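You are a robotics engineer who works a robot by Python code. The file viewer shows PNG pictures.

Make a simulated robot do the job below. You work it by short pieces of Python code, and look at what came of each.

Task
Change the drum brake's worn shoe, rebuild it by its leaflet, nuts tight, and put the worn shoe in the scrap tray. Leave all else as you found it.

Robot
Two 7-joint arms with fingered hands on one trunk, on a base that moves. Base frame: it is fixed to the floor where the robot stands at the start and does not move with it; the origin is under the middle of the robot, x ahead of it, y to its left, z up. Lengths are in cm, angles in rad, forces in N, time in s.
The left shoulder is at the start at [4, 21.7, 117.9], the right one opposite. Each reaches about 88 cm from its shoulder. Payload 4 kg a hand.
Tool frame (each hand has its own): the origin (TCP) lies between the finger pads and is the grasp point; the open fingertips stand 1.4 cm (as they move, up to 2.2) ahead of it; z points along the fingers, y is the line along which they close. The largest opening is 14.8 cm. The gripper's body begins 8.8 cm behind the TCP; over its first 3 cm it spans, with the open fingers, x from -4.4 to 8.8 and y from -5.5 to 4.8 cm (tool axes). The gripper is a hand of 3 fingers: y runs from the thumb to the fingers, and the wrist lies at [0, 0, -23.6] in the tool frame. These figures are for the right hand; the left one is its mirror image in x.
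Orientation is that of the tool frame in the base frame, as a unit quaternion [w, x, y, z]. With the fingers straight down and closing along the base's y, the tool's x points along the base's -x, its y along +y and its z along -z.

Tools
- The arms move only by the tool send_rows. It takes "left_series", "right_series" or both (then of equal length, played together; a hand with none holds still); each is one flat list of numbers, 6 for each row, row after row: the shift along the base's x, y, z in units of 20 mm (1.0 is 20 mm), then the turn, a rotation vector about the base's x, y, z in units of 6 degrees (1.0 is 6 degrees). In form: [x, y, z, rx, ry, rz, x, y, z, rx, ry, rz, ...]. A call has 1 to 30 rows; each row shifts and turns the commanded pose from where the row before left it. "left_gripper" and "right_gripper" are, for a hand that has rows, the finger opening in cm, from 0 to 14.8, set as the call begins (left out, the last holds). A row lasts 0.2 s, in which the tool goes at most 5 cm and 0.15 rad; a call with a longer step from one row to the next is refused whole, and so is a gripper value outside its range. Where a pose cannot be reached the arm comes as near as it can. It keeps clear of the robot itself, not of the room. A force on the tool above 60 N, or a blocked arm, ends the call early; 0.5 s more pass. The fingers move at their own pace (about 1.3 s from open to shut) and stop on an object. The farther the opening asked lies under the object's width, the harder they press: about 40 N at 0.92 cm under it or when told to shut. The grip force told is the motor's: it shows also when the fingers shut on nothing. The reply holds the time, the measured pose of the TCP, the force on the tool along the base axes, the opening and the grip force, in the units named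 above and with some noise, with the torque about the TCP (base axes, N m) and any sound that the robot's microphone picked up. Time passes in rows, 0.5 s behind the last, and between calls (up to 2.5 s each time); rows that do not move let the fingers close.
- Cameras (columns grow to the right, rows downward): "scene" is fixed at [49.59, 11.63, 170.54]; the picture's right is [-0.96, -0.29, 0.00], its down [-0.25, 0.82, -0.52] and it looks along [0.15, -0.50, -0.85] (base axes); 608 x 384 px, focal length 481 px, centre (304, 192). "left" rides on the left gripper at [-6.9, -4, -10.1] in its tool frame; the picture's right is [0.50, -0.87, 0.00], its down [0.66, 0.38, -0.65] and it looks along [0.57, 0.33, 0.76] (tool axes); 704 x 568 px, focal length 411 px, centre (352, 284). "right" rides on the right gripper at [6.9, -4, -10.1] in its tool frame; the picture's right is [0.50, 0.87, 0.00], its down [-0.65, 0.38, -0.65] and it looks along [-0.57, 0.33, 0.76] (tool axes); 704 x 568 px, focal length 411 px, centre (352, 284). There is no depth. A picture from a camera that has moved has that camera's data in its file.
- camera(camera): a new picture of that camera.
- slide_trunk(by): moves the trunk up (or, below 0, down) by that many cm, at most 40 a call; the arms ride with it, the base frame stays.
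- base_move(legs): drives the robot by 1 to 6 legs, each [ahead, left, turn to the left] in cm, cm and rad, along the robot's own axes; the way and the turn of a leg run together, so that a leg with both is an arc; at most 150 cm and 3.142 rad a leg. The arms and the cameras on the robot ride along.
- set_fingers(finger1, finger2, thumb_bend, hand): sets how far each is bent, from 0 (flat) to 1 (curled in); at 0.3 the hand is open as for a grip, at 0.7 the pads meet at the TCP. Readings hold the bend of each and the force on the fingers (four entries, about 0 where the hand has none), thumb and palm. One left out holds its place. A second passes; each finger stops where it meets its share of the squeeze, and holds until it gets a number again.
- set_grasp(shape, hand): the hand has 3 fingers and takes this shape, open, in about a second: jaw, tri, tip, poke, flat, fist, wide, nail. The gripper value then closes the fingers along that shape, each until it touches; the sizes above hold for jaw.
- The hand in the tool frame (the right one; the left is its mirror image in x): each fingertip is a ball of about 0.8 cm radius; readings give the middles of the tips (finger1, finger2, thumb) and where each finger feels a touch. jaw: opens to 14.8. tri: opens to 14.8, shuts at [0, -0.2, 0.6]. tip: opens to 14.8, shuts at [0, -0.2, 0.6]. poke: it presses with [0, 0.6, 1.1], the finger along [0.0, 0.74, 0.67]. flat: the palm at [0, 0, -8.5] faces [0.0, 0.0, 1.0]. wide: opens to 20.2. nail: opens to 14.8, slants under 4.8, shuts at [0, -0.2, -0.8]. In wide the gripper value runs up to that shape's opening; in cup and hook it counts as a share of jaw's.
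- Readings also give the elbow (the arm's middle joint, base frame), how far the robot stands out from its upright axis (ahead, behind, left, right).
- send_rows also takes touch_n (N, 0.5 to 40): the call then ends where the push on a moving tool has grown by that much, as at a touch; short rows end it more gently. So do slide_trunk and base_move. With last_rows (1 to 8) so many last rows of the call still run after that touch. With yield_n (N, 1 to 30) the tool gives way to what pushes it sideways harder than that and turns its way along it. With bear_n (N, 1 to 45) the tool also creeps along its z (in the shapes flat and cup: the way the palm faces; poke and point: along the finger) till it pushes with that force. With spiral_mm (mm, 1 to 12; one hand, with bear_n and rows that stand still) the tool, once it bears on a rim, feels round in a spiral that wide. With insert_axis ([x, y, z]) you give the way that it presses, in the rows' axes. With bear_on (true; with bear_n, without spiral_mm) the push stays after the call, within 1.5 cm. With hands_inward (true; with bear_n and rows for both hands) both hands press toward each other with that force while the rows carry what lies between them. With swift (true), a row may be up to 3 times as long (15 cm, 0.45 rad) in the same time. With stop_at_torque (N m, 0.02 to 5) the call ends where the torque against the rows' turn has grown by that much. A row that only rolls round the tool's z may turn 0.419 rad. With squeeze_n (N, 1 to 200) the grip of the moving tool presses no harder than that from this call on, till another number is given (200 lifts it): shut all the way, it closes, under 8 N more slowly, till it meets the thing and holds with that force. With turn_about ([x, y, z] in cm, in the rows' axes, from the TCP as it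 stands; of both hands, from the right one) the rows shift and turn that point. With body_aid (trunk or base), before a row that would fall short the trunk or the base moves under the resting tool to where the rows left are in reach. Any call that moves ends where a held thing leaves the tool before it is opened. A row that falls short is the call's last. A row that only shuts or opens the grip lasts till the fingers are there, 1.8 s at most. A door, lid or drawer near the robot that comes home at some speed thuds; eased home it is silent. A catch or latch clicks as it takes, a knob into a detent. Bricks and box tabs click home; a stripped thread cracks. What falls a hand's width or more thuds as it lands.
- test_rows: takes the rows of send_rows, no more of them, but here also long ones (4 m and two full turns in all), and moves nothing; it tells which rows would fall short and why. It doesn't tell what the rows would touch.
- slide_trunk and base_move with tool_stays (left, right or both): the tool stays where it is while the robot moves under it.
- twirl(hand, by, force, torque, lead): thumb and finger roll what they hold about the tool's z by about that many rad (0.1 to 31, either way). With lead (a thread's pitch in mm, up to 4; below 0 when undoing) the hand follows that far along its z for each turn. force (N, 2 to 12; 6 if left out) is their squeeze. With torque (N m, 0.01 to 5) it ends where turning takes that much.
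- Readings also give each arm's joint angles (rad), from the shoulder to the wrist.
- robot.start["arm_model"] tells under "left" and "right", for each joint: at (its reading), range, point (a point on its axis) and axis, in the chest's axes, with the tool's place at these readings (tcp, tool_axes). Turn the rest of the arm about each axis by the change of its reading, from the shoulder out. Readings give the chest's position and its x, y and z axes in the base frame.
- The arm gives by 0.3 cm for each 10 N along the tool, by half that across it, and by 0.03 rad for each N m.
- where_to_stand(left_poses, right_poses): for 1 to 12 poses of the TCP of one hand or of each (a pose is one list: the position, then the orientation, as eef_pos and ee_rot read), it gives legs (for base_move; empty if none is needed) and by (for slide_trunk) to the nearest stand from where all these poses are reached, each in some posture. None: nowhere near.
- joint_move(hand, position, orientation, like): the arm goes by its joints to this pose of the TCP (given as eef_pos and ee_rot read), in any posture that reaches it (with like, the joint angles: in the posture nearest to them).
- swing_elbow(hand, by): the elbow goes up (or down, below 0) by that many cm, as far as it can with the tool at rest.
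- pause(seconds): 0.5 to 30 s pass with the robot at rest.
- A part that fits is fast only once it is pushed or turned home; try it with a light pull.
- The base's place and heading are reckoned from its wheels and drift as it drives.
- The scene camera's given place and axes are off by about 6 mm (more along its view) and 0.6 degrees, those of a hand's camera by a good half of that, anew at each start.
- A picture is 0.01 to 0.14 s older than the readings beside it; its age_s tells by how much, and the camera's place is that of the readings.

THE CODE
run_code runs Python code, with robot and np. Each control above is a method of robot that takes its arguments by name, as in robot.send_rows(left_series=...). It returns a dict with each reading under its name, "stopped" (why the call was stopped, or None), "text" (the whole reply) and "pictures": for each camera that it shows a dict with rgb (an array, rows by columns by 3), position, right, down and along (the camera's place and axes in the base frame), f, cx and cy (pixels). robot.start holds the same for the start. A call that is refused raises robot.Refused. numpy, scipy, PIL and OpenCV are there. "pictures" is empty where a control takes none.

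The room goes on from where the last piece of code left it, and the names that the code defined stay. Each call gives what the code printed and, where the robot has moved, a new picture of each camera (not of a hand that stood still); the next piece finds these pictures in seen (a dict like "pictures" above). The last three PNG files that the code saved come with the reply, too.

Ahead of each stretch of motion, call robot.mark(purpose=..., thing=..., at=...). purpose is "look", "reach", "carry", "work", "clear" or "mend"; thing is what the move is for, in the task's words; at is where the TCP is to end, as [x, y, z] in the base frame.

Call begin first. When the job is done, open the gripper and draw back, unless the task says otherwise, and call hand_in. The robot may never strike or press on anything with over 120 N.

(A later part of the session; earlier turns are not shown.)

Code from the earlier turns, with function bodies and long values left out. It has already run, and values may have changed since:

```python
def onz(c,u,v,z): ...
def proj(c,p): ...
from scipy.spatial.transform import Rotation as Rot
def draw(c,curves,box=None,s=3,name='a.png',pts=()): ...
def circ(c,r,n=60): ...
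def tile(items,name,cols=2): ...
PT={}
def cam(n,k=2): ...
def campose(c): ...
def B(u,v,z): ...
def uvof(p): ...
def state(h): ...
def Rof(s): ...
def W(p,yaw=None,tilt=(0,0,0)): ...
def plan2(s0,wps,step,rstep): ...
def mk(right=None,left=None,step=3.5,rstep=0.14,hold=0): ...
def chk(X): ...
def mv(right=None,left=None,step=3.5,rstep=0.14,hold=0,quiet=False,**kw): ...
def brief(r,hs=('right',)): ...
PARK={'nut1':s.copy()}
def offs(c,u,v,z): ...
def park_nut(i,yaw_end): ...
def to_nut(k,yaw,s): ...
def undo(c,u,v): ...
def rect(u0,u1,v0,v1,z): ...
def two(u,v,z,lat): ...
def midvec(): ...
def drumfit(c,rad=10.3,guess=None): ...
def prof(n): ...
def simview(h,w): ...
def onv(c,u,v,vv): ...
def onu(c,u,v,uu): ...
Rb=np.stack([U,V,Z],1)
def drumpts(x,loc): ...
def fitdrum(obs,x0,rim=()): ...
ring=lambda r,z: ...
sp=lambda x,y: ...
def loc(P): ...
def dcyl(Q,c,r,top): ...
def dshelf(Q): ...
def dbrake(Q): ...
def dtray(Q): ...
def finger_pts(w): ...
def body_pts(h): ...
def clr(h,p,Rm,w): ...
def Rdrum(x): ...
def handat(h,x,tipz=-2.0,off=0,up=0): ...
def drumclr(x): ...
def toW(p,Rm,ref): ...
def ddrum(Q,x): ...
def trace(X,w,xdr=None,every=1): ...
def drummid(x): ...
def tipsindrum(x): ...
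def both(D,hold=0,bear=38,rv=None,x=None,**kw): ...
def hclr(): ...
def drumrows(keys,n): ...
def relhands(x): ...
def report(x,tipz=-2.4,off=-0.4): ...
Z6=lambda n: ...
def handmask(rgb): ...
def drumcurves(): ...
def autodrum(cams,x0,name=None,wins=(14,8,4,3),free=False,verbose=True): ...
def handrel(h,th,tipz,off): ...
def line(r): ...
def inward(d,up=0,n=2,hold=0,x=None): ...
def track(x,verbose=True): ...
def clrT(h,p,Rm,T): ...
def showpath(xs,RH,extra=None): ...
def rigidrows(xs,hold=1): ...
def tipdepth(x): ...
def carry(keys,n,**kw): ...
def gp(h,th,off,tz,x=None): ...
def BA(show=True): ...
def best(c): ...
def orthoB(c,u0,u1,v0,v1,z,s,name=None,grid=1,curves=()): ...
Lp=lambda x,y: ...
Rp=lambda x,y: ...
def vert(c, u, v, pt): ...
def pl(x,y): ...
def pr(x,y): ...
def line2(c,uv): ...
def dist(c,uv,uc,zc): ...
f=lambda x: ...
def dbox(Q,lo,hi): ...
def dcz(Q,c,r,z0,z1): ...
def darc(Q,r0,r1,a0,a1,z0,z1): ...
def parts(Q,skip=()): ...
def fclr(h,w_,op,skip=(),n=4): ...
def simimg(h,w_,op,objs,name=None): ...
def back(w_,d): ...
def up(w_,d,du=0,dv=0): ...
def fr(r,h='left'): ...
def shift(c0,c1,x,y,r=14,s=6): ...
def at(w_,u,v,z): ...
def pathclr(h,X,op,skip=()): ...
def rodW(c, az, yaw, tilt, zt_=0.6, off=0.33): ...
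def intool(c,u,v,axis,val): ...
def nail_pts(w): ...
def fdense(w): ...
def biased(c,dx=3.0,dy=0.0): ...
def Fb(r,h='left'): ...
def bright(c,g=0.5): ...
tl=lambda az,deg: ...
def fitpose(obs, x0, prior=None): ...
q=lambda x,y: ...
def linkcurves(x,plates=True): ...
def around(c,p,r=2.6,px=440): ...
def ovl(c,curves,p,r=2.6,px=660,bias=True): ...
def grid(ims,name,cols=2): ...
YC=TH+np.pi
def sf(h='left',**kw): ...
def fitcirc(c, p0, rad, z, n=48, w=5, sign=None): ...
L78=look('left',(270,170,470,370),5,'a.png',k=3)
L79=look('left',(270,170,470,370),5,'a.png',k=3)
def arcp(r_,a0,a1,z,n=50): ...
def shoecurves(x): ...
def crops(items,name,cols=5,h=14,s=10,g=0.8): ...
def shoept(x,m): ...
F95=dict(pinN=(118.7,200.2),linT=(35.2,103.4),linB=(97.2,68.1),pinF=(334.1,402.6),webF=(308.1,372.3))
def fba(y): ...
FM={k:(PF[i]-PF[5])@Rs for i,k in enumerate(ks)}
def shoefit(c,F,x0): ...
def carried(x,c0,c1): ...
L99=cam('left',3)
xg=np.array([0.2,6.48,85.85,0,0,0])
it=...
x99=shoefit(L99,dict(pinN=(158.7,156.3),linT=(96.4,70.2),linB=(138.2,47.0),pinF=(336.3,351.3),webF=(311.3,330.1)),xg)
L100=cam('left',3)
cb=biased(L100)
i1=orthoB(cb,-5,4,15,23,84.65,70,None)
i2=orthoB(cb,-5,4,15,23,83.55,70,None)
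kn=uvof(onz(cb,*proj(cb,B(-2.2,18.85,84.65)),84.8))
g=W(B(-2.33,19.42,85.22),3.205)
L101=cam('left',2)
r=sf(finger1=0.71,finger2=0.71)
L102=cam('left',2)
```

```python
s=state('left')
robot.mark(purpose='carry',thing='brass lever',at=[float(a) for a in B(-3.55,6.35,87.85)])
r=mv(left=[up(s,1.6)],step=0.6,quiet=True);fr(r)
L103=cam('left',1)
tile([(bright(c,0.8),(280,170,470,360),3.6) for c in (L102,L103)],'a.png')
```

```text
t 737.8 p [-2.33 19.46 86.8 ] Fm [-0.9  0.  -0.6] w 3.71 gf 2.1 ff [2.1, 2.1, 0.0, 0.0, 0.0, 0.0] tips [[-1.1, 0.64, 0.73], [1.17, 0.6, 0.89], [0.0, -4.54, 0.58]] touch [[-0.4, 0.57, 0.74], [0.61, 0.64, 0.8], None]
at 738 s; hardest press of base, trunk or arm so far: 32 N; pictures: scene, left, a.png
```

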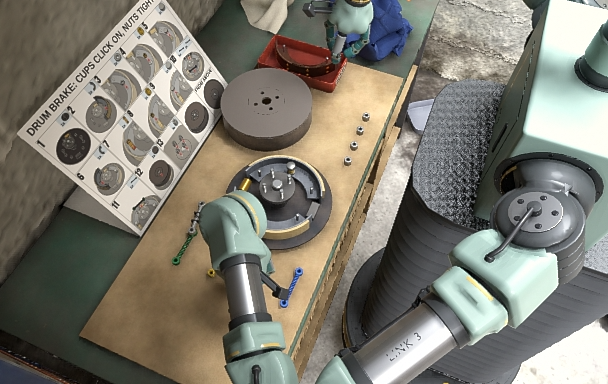

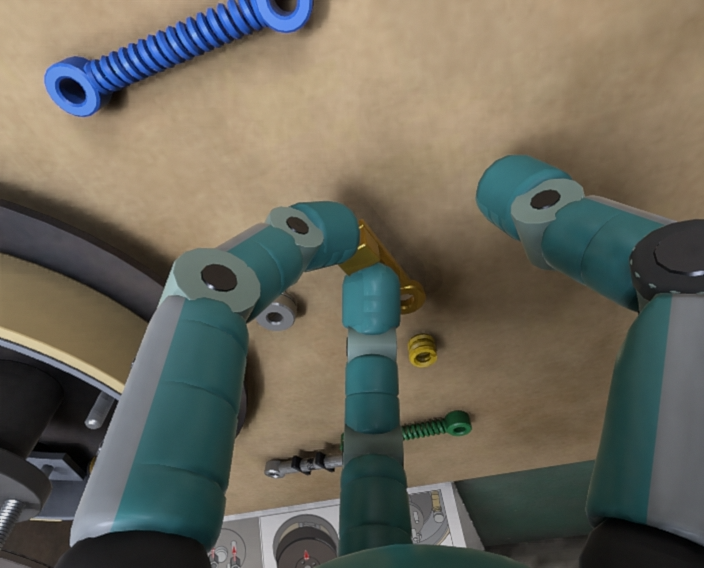

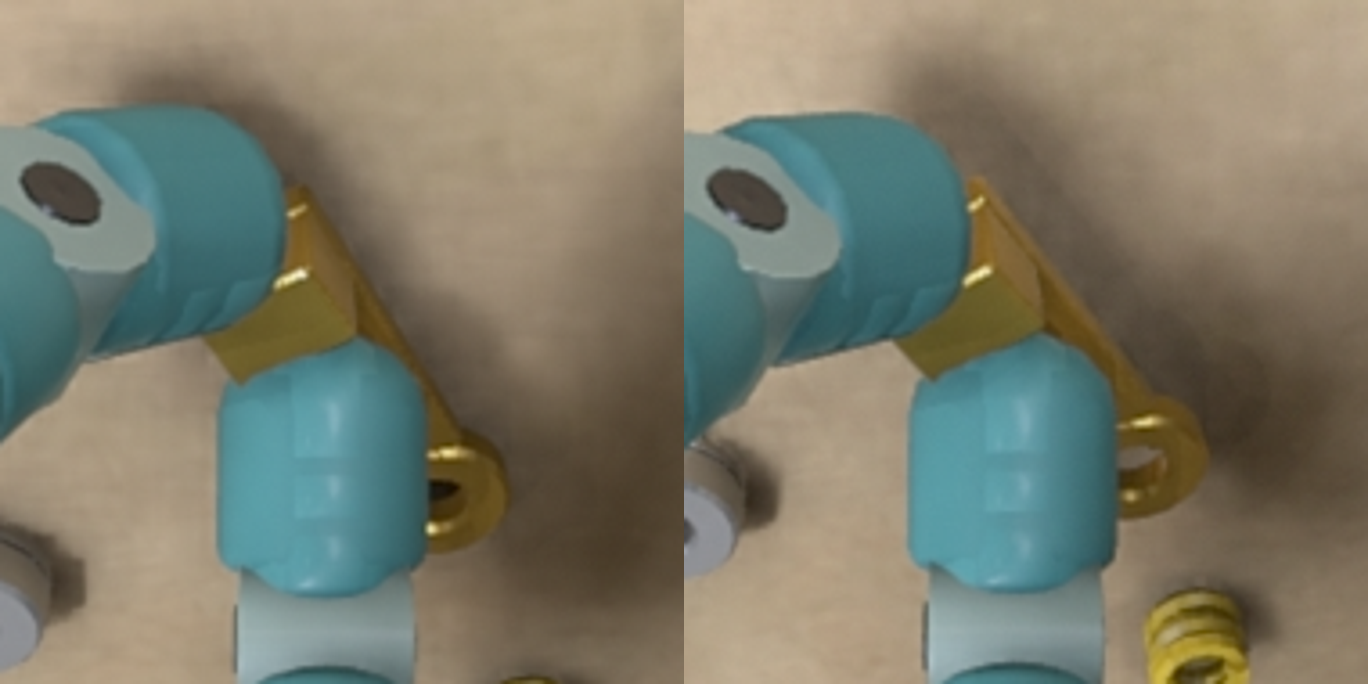

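```python
r=mv(left=[W(B(-2.7,17,89.8),3.205),W(B(-3.3,11,91.4),3.2),W(B(-3.6,6.6,91.3),3.19)],step=2.0,hold=2,quiet=True);fr(r)
L104=cam('left',4)
tile([(bright(c,0.8),(290,180,470,360),4) for c in (L103,L104)],'a.png')
print(proj(biased(L104),B(0.2,6.52,88.25)))
```

```text
t 741.2 p [-3.68  6.61 91.26] Fm [-0.  -0.2 -0.6] w 3.71 gf 2.3 ff [2.1, 2.1, 0.1, 0.0, 0.0, 0.0] tips [[-1.1, 0.64, 0.73], [1.17, 0.6, 0.89], [0.0, -4.54, 0.58]] touch [[-0.37, 0.62, 0.85], [0.58, 0.54, 0.9], None] 
[395.28 288.75]
at 741 s; hardest press of base, trunk or arm so far: 32 N; pictures: scene, left, a.png
```

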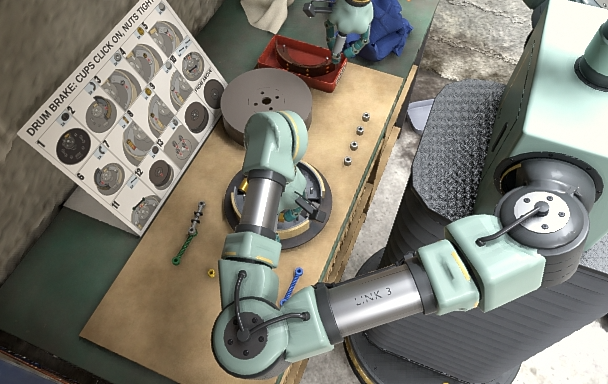

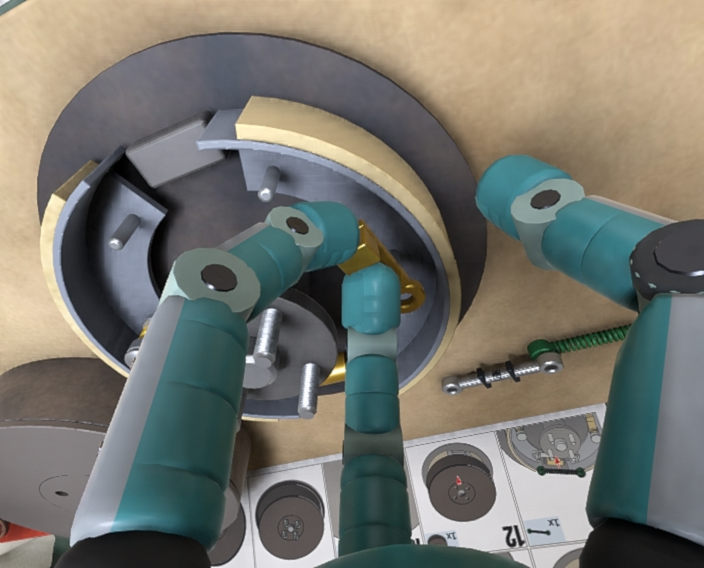

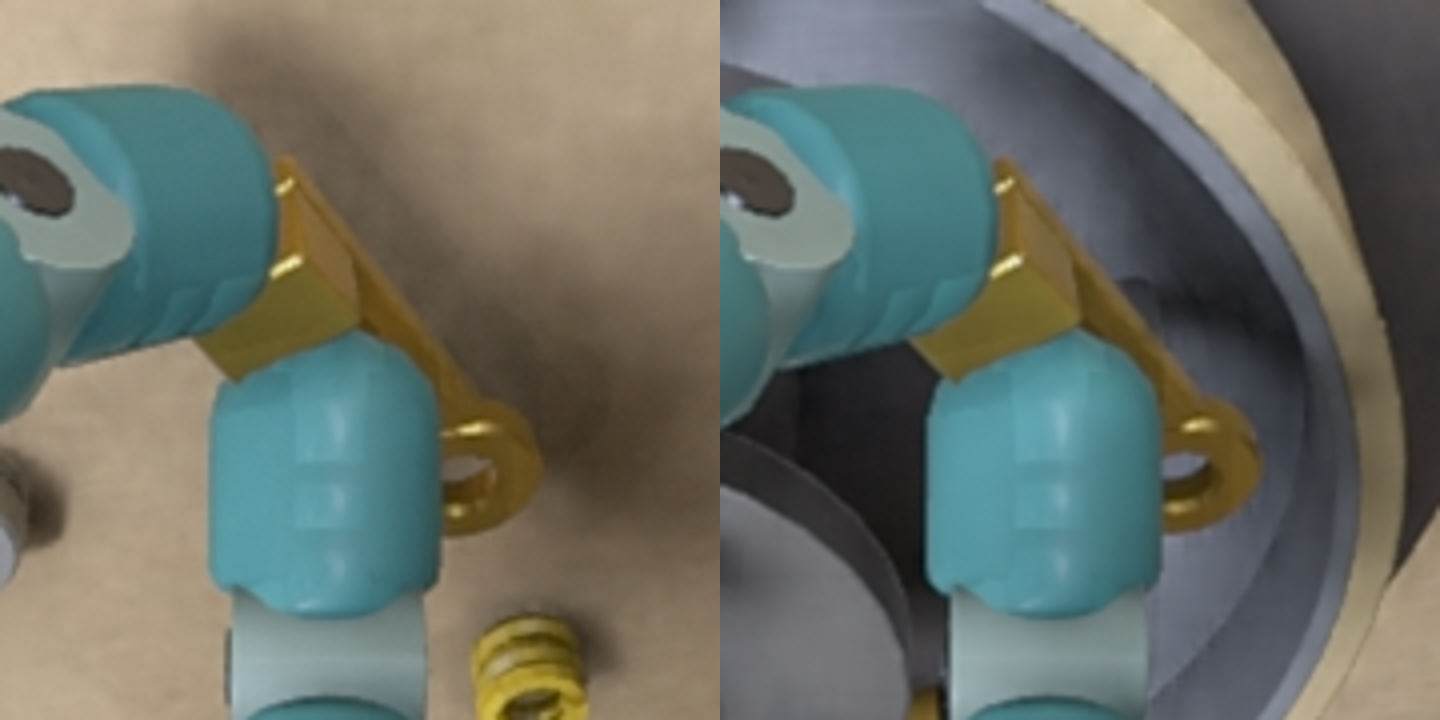

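```python
c1=biased(L101);t3=lambda x,y:(230+x/3,150+y/3);t4=lambda x,y:(290+x/4,180+y/4)
f1=dict(nl=(t3(306,345),84.8),nr=(t3(403,297),84.8),fr=(t3(443,352),84.8),fl=(t3(345,400),84.8),bot=(t3(400,232),83.25),eye=(t3(512,490),83.62))
P1={k:uvof(onz(c1,*uv,z)) for k,(uv,z) in f1.items()};print({k:v.round(2).tolist() for k,v in P1.items()})
e0=P1['eye'];kc=np.mean([P1[k] for k in ('nl','nr','fr','fl')],0);a0=np.arctan2(*(e0-kc)[1::-1]);print(np.degrees(a0))
LM={k:(v-e0)@Rot.from_rotvec([0,0,a0]).as_matrix() for k,v in P1.items()};print({k:v.round(2).tolist() for k,v in LM.items()})
def levcurves(x):
    cv=[circ((0,0,0),0.82),circ((0,0,-.37),0.82),circ((0,0,0),0.38),circ((0,0,-.37),0.36),np.array([LM[k] for k in ('nl','nr','fr','fl','nl')]),np.array([LM['nr'],LM['bot'],(-0.6,0.6,-.37)])]
    Rm=Rb@Rot.from_rotvec(x[3:]).as_matrix();return [B(*x[:3])+c@Rm.T for c in cv]
c4=biased(L104)
f4=dict(nr=t4(302,252),fr=t4(360,322),fl=t4(238,381),bot=t4(290,158),eye=t4(458,476))
p4,R4=campose(L104);kw_=uvof(p4+R4@campose(L102)[1].T@(B(*kc)-campose(L102)[0]))
xl,e=fitpose([(c4,LM[k],f4[k]) for k in f4],[0.2,6.6,89.2,0,0,0.15],prior=lambda x:(uvof(shoept(x,kc_:=np.mean([LM[k] for k in ('nl','nr','fr','fl')],0)))-kw_)/0.08)
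print(xl[:3].round(2),np.degrees(xl[3:]).round(1),e)
i1=draw(biased(bright(L101,0.8)),levcurves(np.r_[e0,0,0,a0]),(310,200,450,340),5,None);i2=draw(biased(bright(L104,0.8)),levcurves(xl)+[circ(B(0.2,6.52,z),0.25) for z in (85.8,88.25)],(310,200,450,340),5,None);grid([i1,i2],'a.png')
```

```text
{'nl': [-2.88, 18.21, 84.8], 'nr': [-3.11, 19.41, 84.8], 'fr': [-2.27, 19.56, 84.8], 'fl': [-2.01, 18.32, 84.8], 'bot': [-2.92, 19.32, 83.25], 'eye': [1.18, 19.39, 83.62]}
7.80119788724847
{'nl': [-4.19, -0.61, 1.18], 'nr': [-4.25, 0.6, 1.18], 'fr': [-3.4, 0.64, 1.18], 'fl': [-3.31, -0.63, 1.18], 'bot': [-4.07, 0.49, -0.37], 'eye': [0.0, 0.0, 0.0]}
[-0.05  6.92 89.3 ] [-0.2  4.9  9.4] [ 0.2 -0.1 -0.1 -1.1 -1.2  1.3  0.5 -0.8  0.1  0.   2.   0.5  0.8]
at 741 s; hardest press of base, trunk or arm so far: 32 N; pictures: a.png
```

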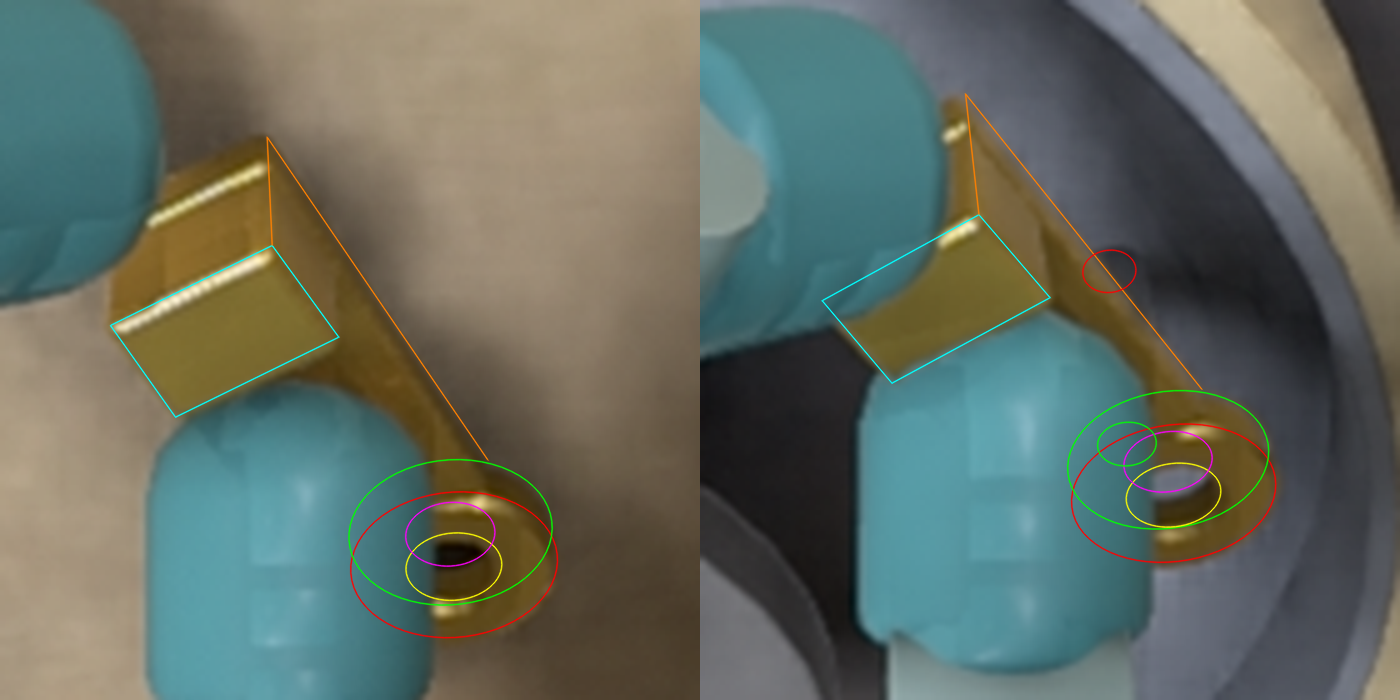

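```python
s=state('left');w=up(s,-0.55,0.3,-0.33)
r=mv(left=[w],step=0.3,hold=2,quiet=True);fr(r)
L105=cam('left',4);x5=carried(xl,L104,L105);print(x5[:3].round(2))
i1=draw(biased(bright(L105,0.7)),[],(350,220,450,330),7,None);i2=draw(biased(bright(L105,0.7)),levcurves(x5)[:4]+[circ(B(0.22,6.55,z),0.25) for z in (85.8,88.25)],(350,220,450,330),7,None);grid([i1,i2],'a.png')
```

```text
t 742.4 p [-3.32  6.25 90.69] Fm [ 0.   0.  -0.8] w 3.71 gf 2.4 ff [2.1, 2.2, 0.0, 0.0, 0.1, 0.0] tips [[-1.1, 0.64, 0.73], [1.17, 0.6, 0.89], [0.0, -4.54, 0.58]] touch [[-0.42, 0.61, 0.78], [0.63, 0.62, 0.81], None] 
[ 0.37  6.56 88.7 ]
at 742 s; hardest press of base, trunk or arm so far: 32 N; pictures: scene, left, a.png
```

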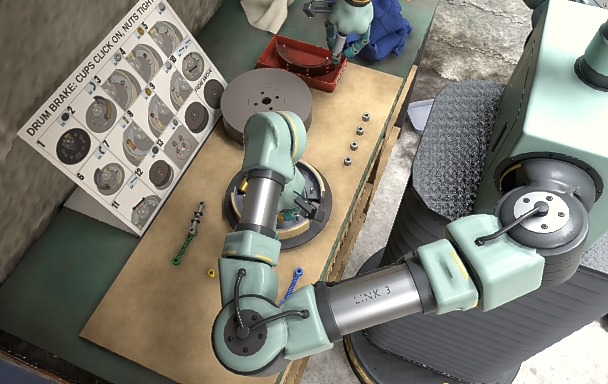

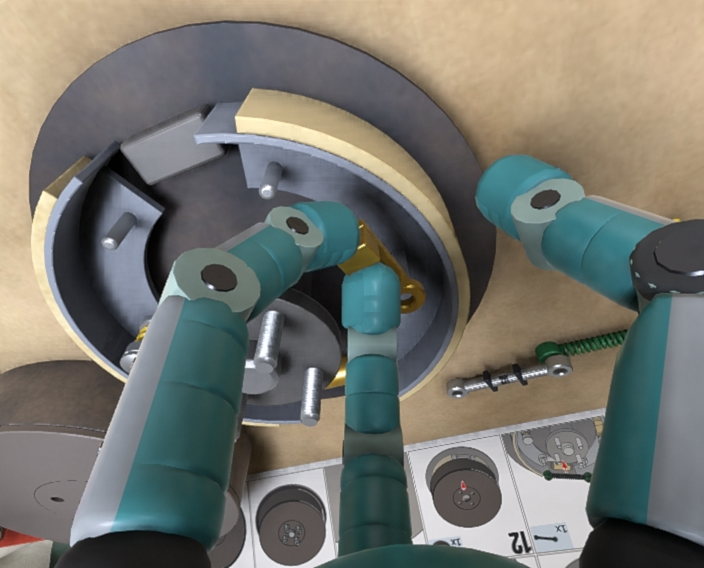

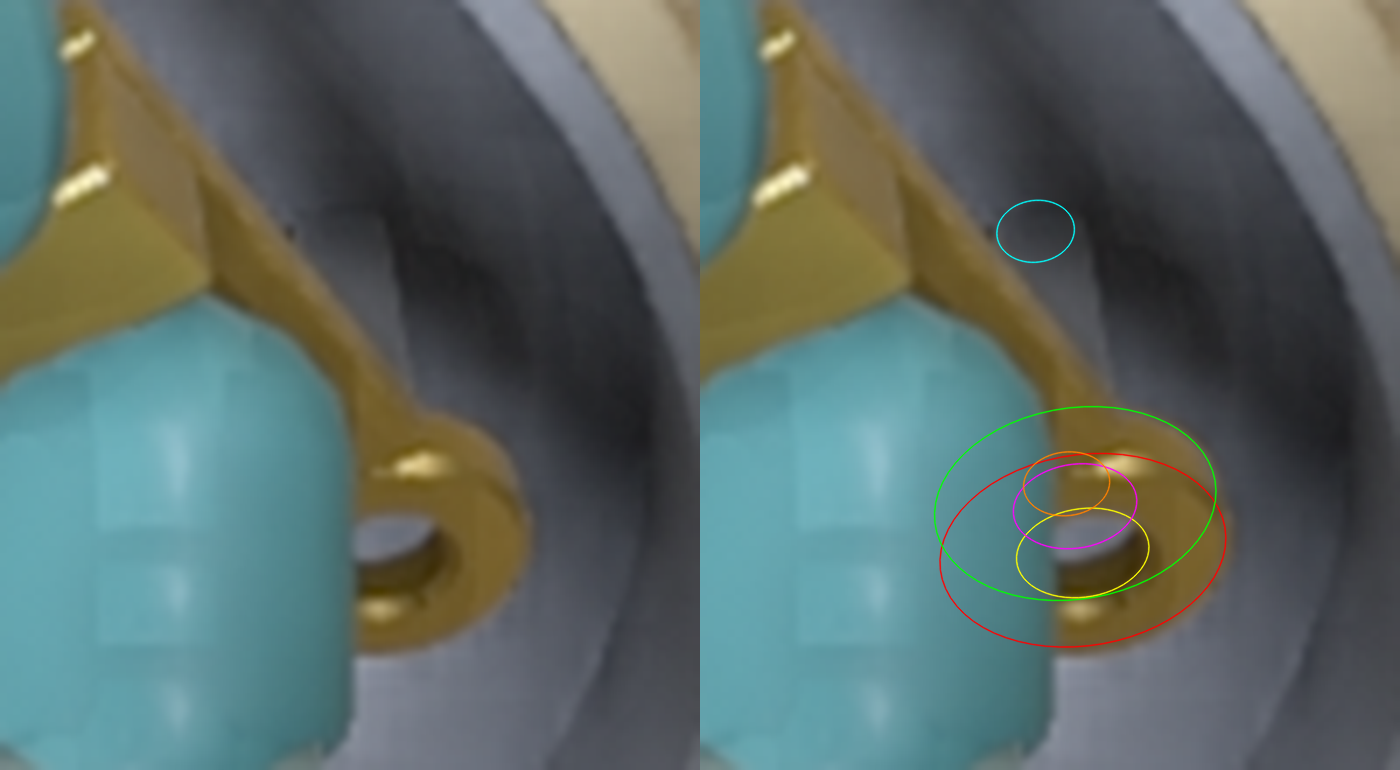

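```python
s=state('left');w=up(s,0,-0.13,0.04)
r=mv(left=[w],hold=0,quiet=True);r=mv(left=[up(w,-0.7)],step=0.18,hold=1,quiet=True);fr(r)
L106=cam('left',4);x5=carried(xl,L104,L106);print(x5[:3].round(2))
i1=draw(biased(bright(L106,0.7)),[],(350,220,450,330),7,None);i2=draw(biased(bright(L106,0.7)),levcurves(x5)[:4]+[circ(B(0.22,6.55,z),0.25) for z in (85.8,88.25)],(350,220,450,330),7,None);grid([i1,i2],'a.png')
```

```text
t 744.2 p [-3.43  6.3  89.94] Fm [0.  0.  0.2] w 3.7 gf 1.8 ff [2.1, 2.1, 0.0, 0.0, 0.0, 0.0] tips [[-1.1, 0.64, 0.73], [1.17, 0.6, 0.89], [0.0, -4.54, 0.58]] touch [[-0.44, 0.58, 0.78], [0.6, 0.65, 0.82], None] 
[ 0.06  6.52 88.06]
at 744 s; hardest press of base, trunk or arm so far: 32 N; pictures: scene, left, a.png
```

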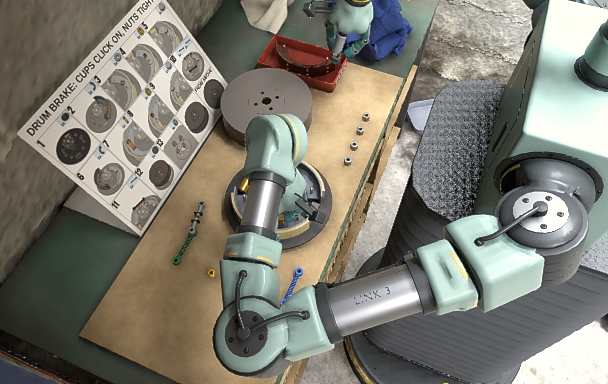

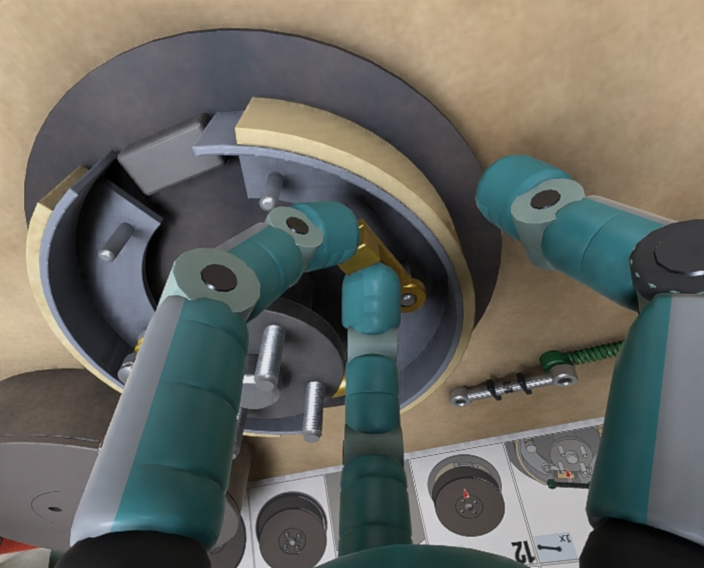

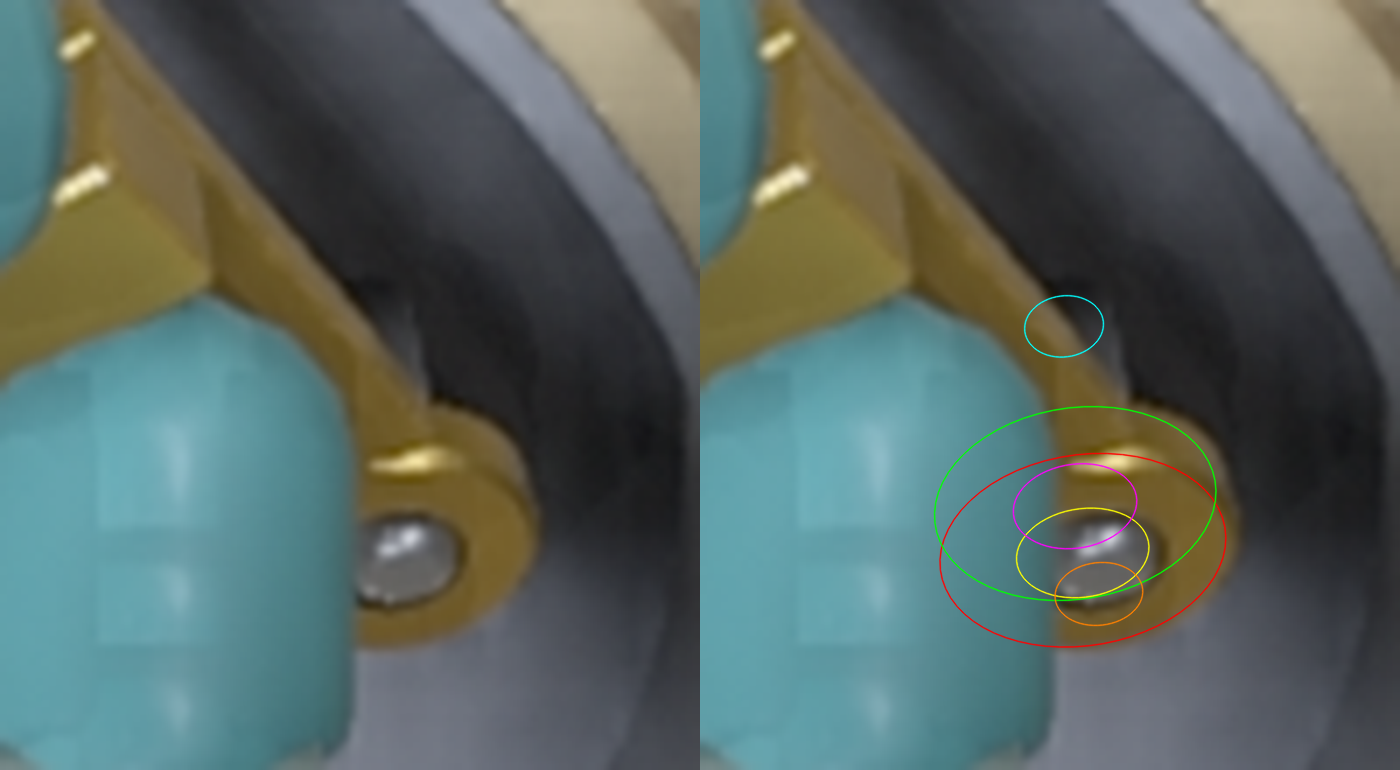

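```python
s=state('left')
r=mv(left=[up(s,-1.5,0,0.02)],step=0.4,quiet=True,touch_n=2.5);fr(r)
if not r['stopped']:
    s=state('left');r=mv(left=[at(s,*uvof(s[:3])[:2],87.8)],step=0.2,hold=1,quiet=True,touch_n=2.0);fr(r)
L107=cam('left',3)
draw(biased(bright(L107,0.7)),[],(250,160,490,380),5,'a.png')
```

```text
t 745.7 p [-3.49  6.28 88.48] Fm [-0.6 -0.5 -0.7] w 3.7 gf 2.1 ff [2.1, 2.2, 0.0, 0.0, 0.0, 0.0] tips [[-1.1, 0.64, 0.73], [1.17, 0.6, 0.89], [0.0, -4.54, 0.58]] touch [[-0.42, 0.61, 0.82], [0.61, 0.59, 0.81], None] 
t 747.4 p [-3.58  6.23 87.92] Fm [ 0.1 -0.2  1.5] w 3.71 gf 2.6 ff [2.6, 3.0, 0.1, 0.0, 0.0, 0.0] tips [[-1.08, 0.68, 0.79], [1.19, 0.58, 0.76], [0.0, -4.54, 0.58]] touch [[-0.5, 0.57, 0.76], [0.61, 0.65, 0.88], None] stopped in row 6 (left hand): the force on the tool changed by as much as was asked; the commanded pose now lies on the row's line, as far along as the tool got
at 747 s; hardest press of base, trunk or arm so far: 32 N; pictures: scene, left, a.png
```

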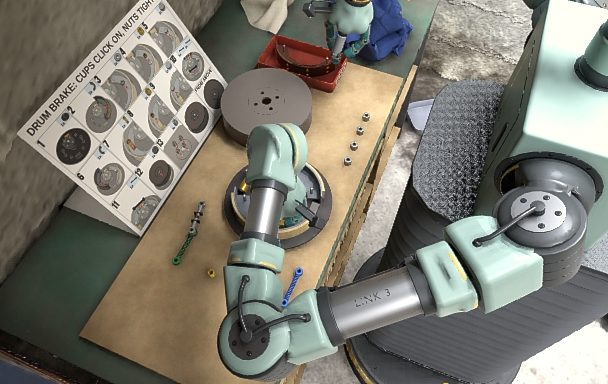

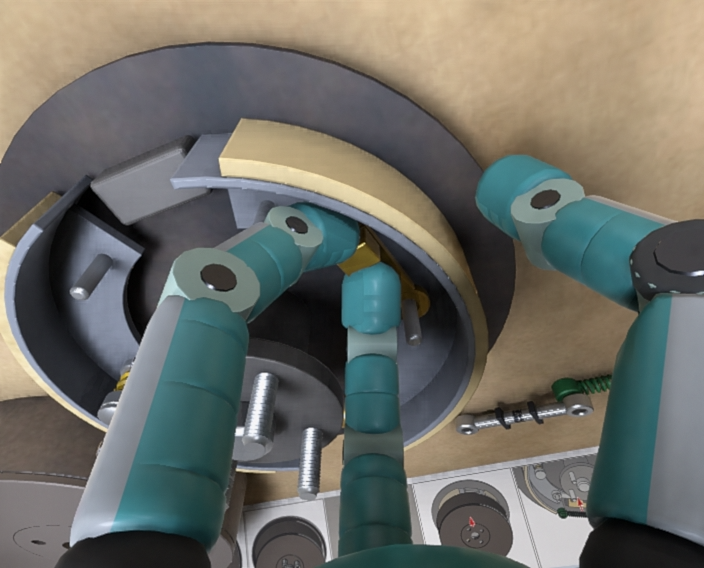

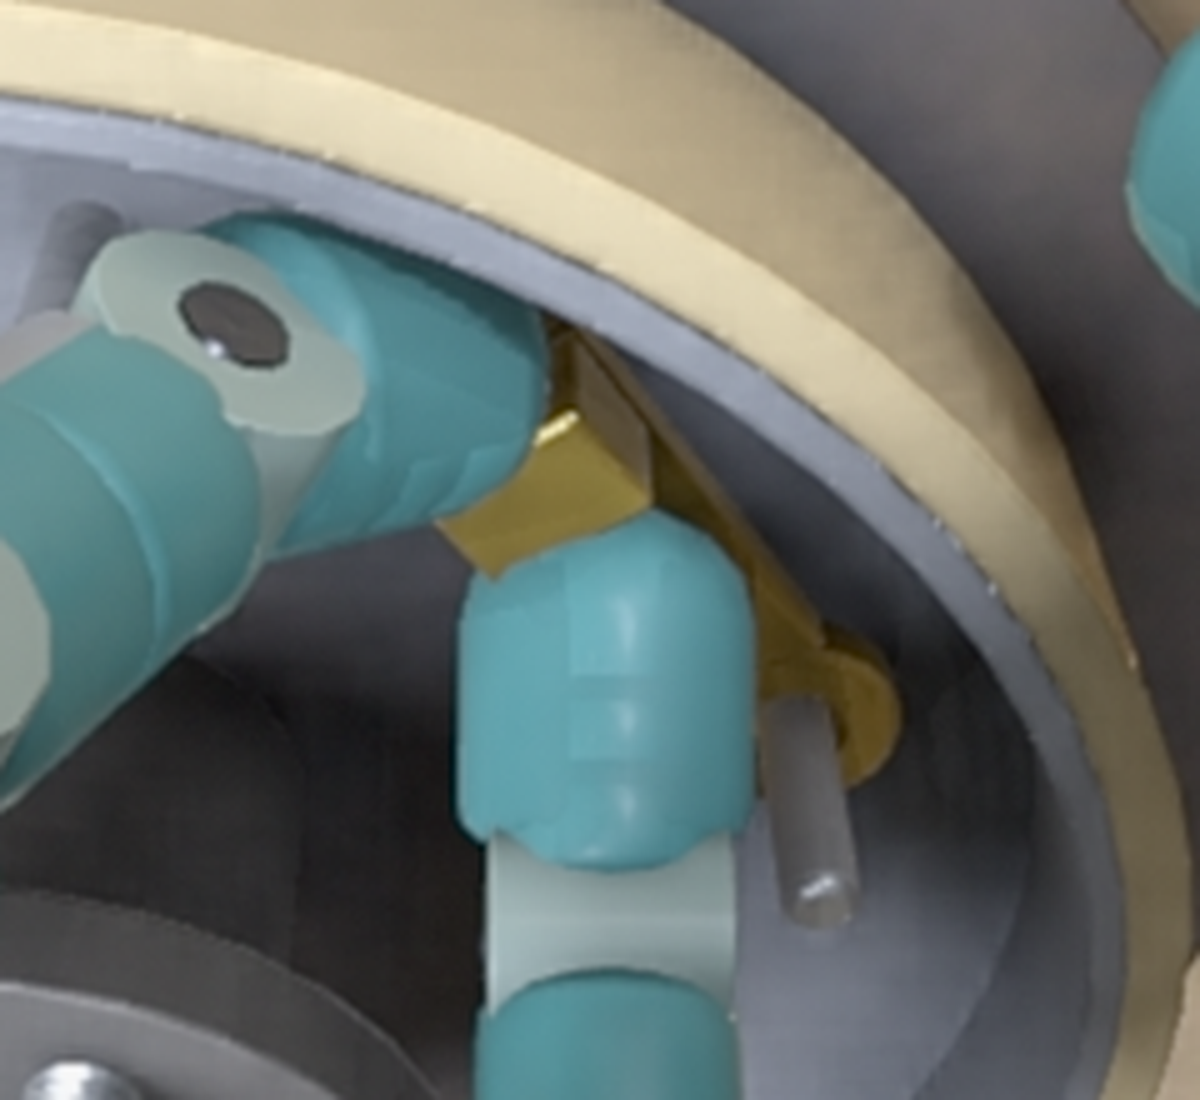

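```python
robot.mark(purpose='clear',thing='brass lever',at=[float(a) for a in B(-3.5,6.3,90.5)])
r=sf(finger1=0.645,finger2=0.645)
s=state('left')
r=mv(left=[up(s,2.7)],step=1.0,quiet=True);fr(r)
L108=cam('left',2)
print('ys',uvof(onz(biased(L100),428.5,343,84.45)).round(2),uvof(onz(biased(L102),427,382,84.45)).round(2))
g=W(B(5.45,20.0,84.87),YC)
robot.mark(purpose='reach',thing='yellow hold-down spring',at=[float(a) for a in g[:3]])
r=mv(left=[W(B(0.5,13,90.6),3.12),W(B(4.9,19.2,88.3),YC),up(g,2.0)],step=2.3,hold=1,quiet=True);fr(r)
L109=cam('left',3);cb=biased(L109)
i1=orthoB(cb,2.5,8.5,16.5,22.5,84.45,100,None);i2=orthoB(cb,2.5,8.5,16.5,22.5,83.3,100,None);grid([i1,i2],'a.png')
draw(biased(bright(L108,0.7)),[],(200,100,520,400),3.6,'b.png');
```

```text
t 748.7 p [-3.57  6.24 87.95] Fm [ 0.2 -0.1  0.9] w 4.0 gf 0.1 ff [0.1, 1.3, 0.0, 0.0, 0.1, 0.0] tips [[-1.36, 0.82, 0.93], [1.18, 0.57, 0.73], [0.0, -4.54, 0.58]] touch [None, [0.86, 0.82, 1.58], None] 
  bend [0.64, 0.66, 0.5] fingers
t 750.3 p [-3.29  6.1  90.68] Fm [-0.6  0.  -0.1] w 4.25 gf 0.0 ff [0.0, 0.0, 0.1, 0.1, 0.0, 0.0] tips [[-1.77, 0.97, 0.71], [1.66, 1.01, 0.57], [0.0, -4.54, 0.58]] touch None 
ys [ 5.38 19.33 84.45] [ 5.46 19.29 84.45]
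t 753.1 p [ 5.49 19.87 86.97] Fm [-0.8 -0.7 -0.3] w 4.15 gf 0.2 ff [0.0, 0.1, 0.0, 0.0, 0.1, 0.0] tips [[-1.75, 1.0, 0.5], [1.66, 1.01, 0.57], [0.0, -4.54, 0.58]] touch None
at 753 s; hardest press of base, trunk or arm so far: 32 N; pictures: scene, left, a.png, b.png
```

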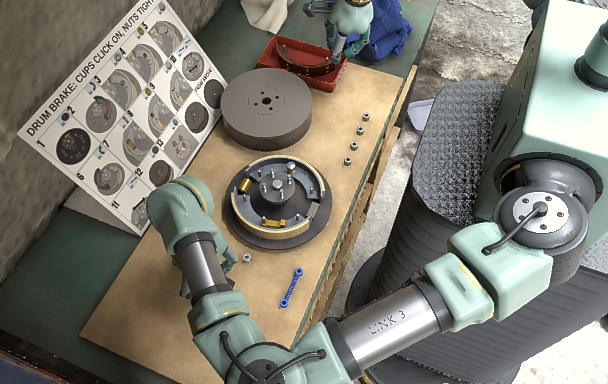

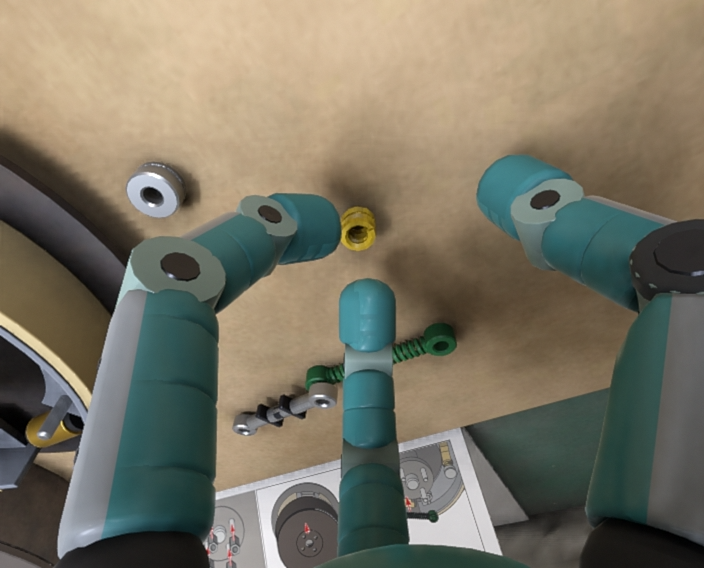

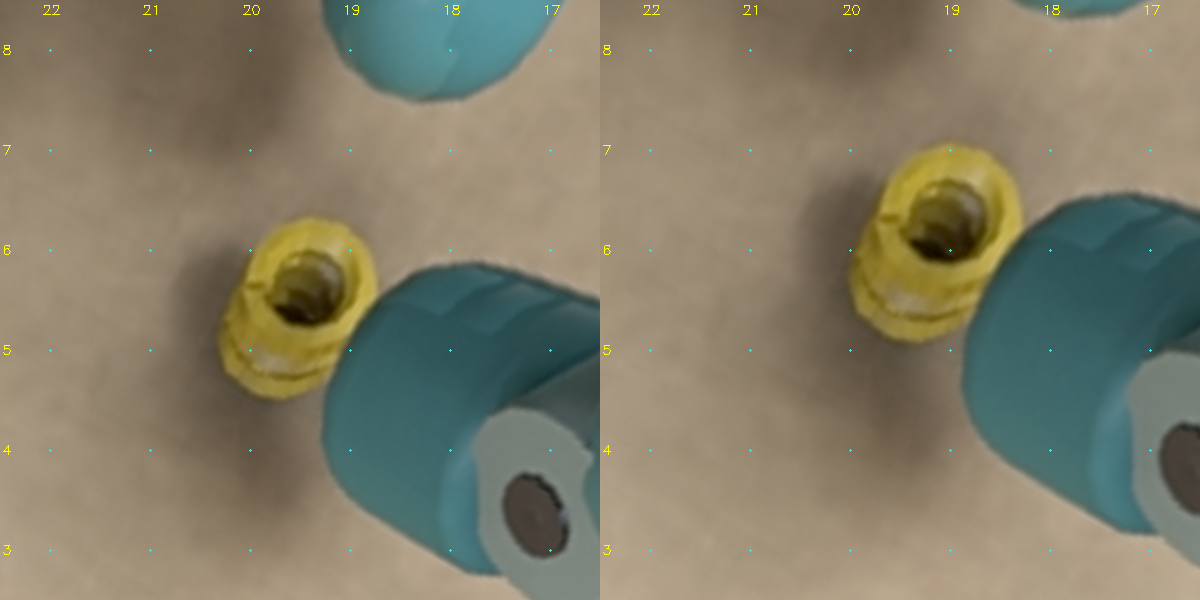

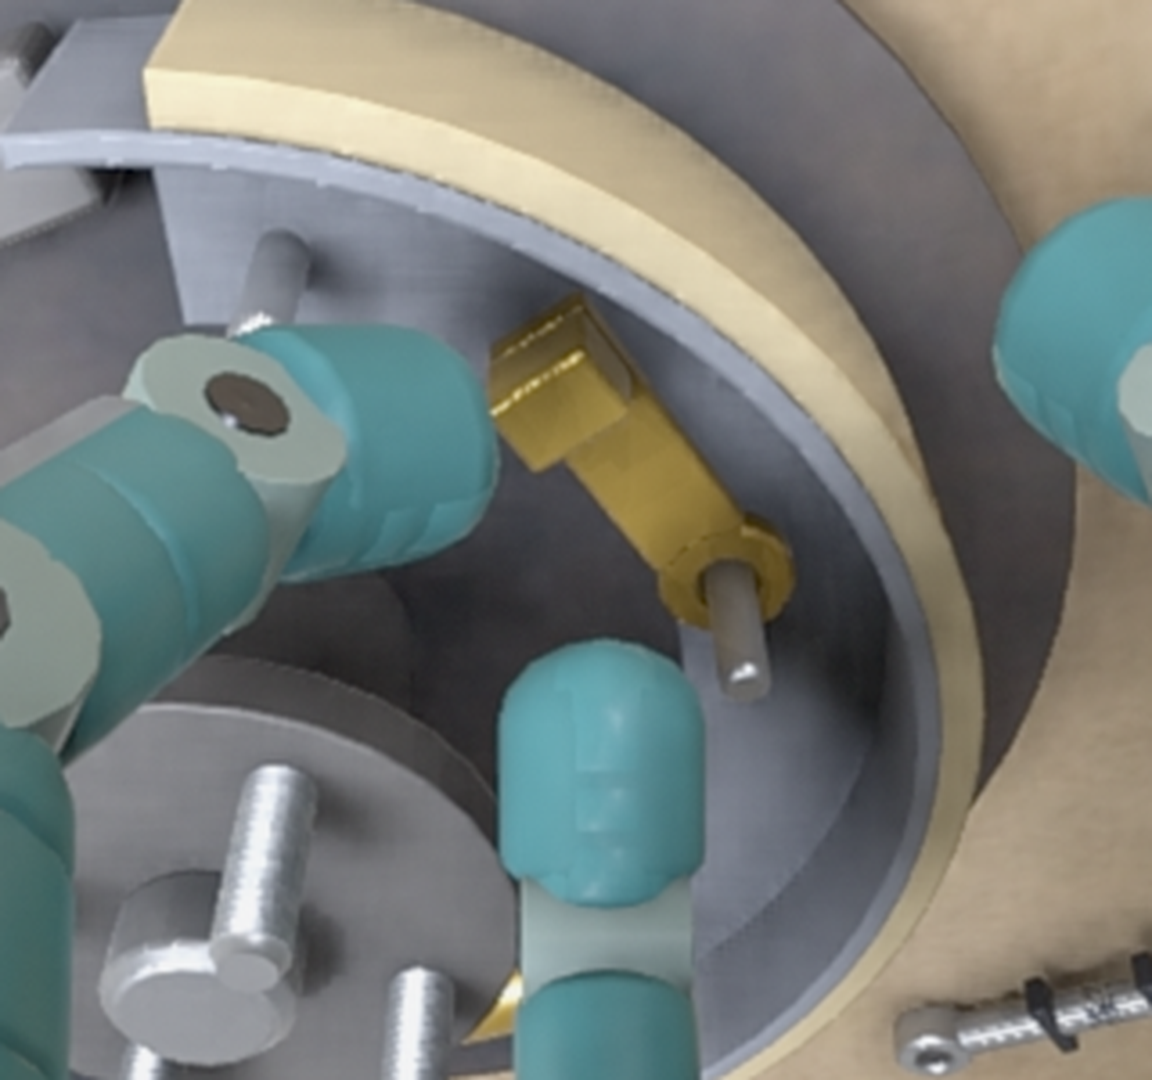

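```python
g=W(B(5.56,20.12,84.92),YC)
r=mv(left=[up(g,0.6)],step=0.8,quiet=True);r=mv(left=[g],step=0.3,hold=1,quiet=True,touch_n=3);fr(r)
L110=cam('left',2)
r=sf(finger1=0.69,finger2=0.69)
L111=cam('left',2)
tile([(bright(c,0.8),(260,170,440,340),3.8) for c in (L110,L111)],'a.png')
```

```text
t 754.9 p [ 5.55 20.17 84.81] Fm [ 0.1 -0.8  0. ] w 4.15 gf 0.0 ff [0.0, 0.1, 0.0, 0.0, 0.0, 0.0] tips [[-1.75, 1.0, 0.5], [1.66, 1.01, 0.57], [0.0, -4.54, 0.58]] touch None 
t 756.3 p [ 5.51 20.08 85.04] Fm [-0.  -0.   0.3] w 3.82 gf 4.8 ff [5.4, 4.6, 0.0, 0.1, 0.1, 0.0] tips [[-1.36, 0.64, 0.82], [1.17, 0.62, 0.77], [0.0, -4.54, 0.58]] touch [[-0.8, 0.6, 1.1], [0.54, 0.48, 0.84], None] 
  bend [0.65, 0.66, 0.5] fingers
at 756 s; hardest press of base, trunk or arm so far: 32 N; pictures: scene, left, a.png
```

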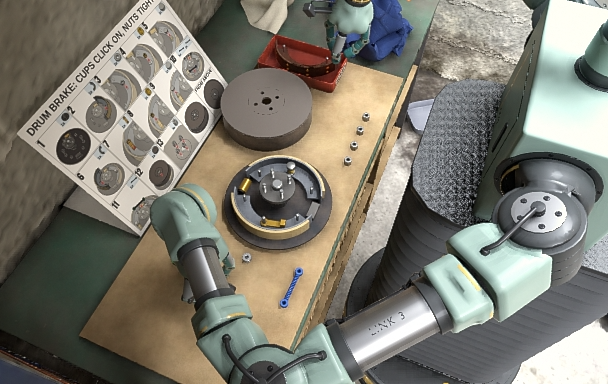

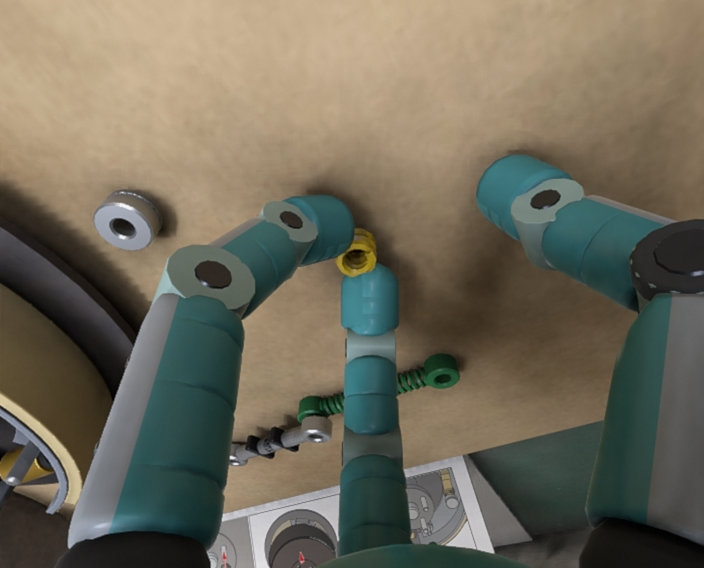

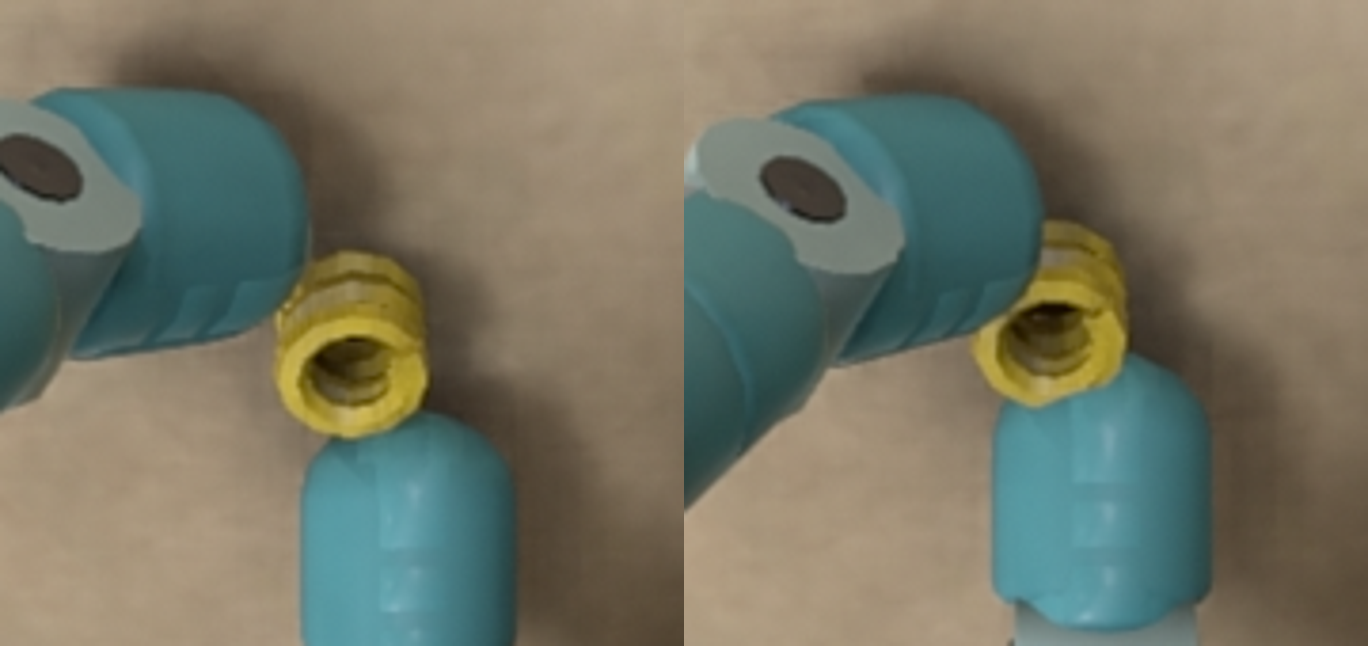

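```python
s=state('left')
robot.mark(purpose='carry',thing='yellow hold-down spring',at=[float(a) for a in B(0.25,7.05,87.9)])
r=mv(left=[up(s,1.2)],step=0.5,quiet=True);fr(r)
L112=cam('left',1)
if min(r['left_finger forces'][:2])>1.5:
    r=mv(left=[W(B(4.3,17.5,89),YC),W(B(1.5,11.5,90.6),YC),W(B(0.25,7.1,90.6),YC)],step=2.0,hold=2,quiet=True);fr(r)
L113=cam('left',4)
tile([(bright(c,0.8),(290,170,430,320),5) for c in (L112,L113)],'a.png')
```

```text
t 757.7 p [ 5.56 20.03 86.08] Fm [0.1 0.6 0.4] w 3.94 gf 4.2 ff [5.0, 4.9, 0.1, 0.0, 0.1, 0.0] tips [[-1.27, 0.82, 0.87], [1.17, 0.62, 0.77], [0.0, -4.54, 0.58]] touch [[-0.7, 0.69, 0.8], [0.64, 0.43, 0.8], None] 
t 760.2 p [ 0.23  7.   90.7 ] Fm [0.3 0.  0.1] w 3.96 gf 5.3 ff [5.0, 4.9, 0.1, 0.0, 0.0, 0.0] tips [[-1.27, 0.82, 0.87], [1.17, 0.62, 0.77], [0.0, -4.54, 0.58]] touch [[-0.7, 0.76, 0.84], [0.7, 0.55, 0.82], None]
at 760 s; hardest press of base, trunk or arm so far: 32 N; pictures: scene, left, a.png
```

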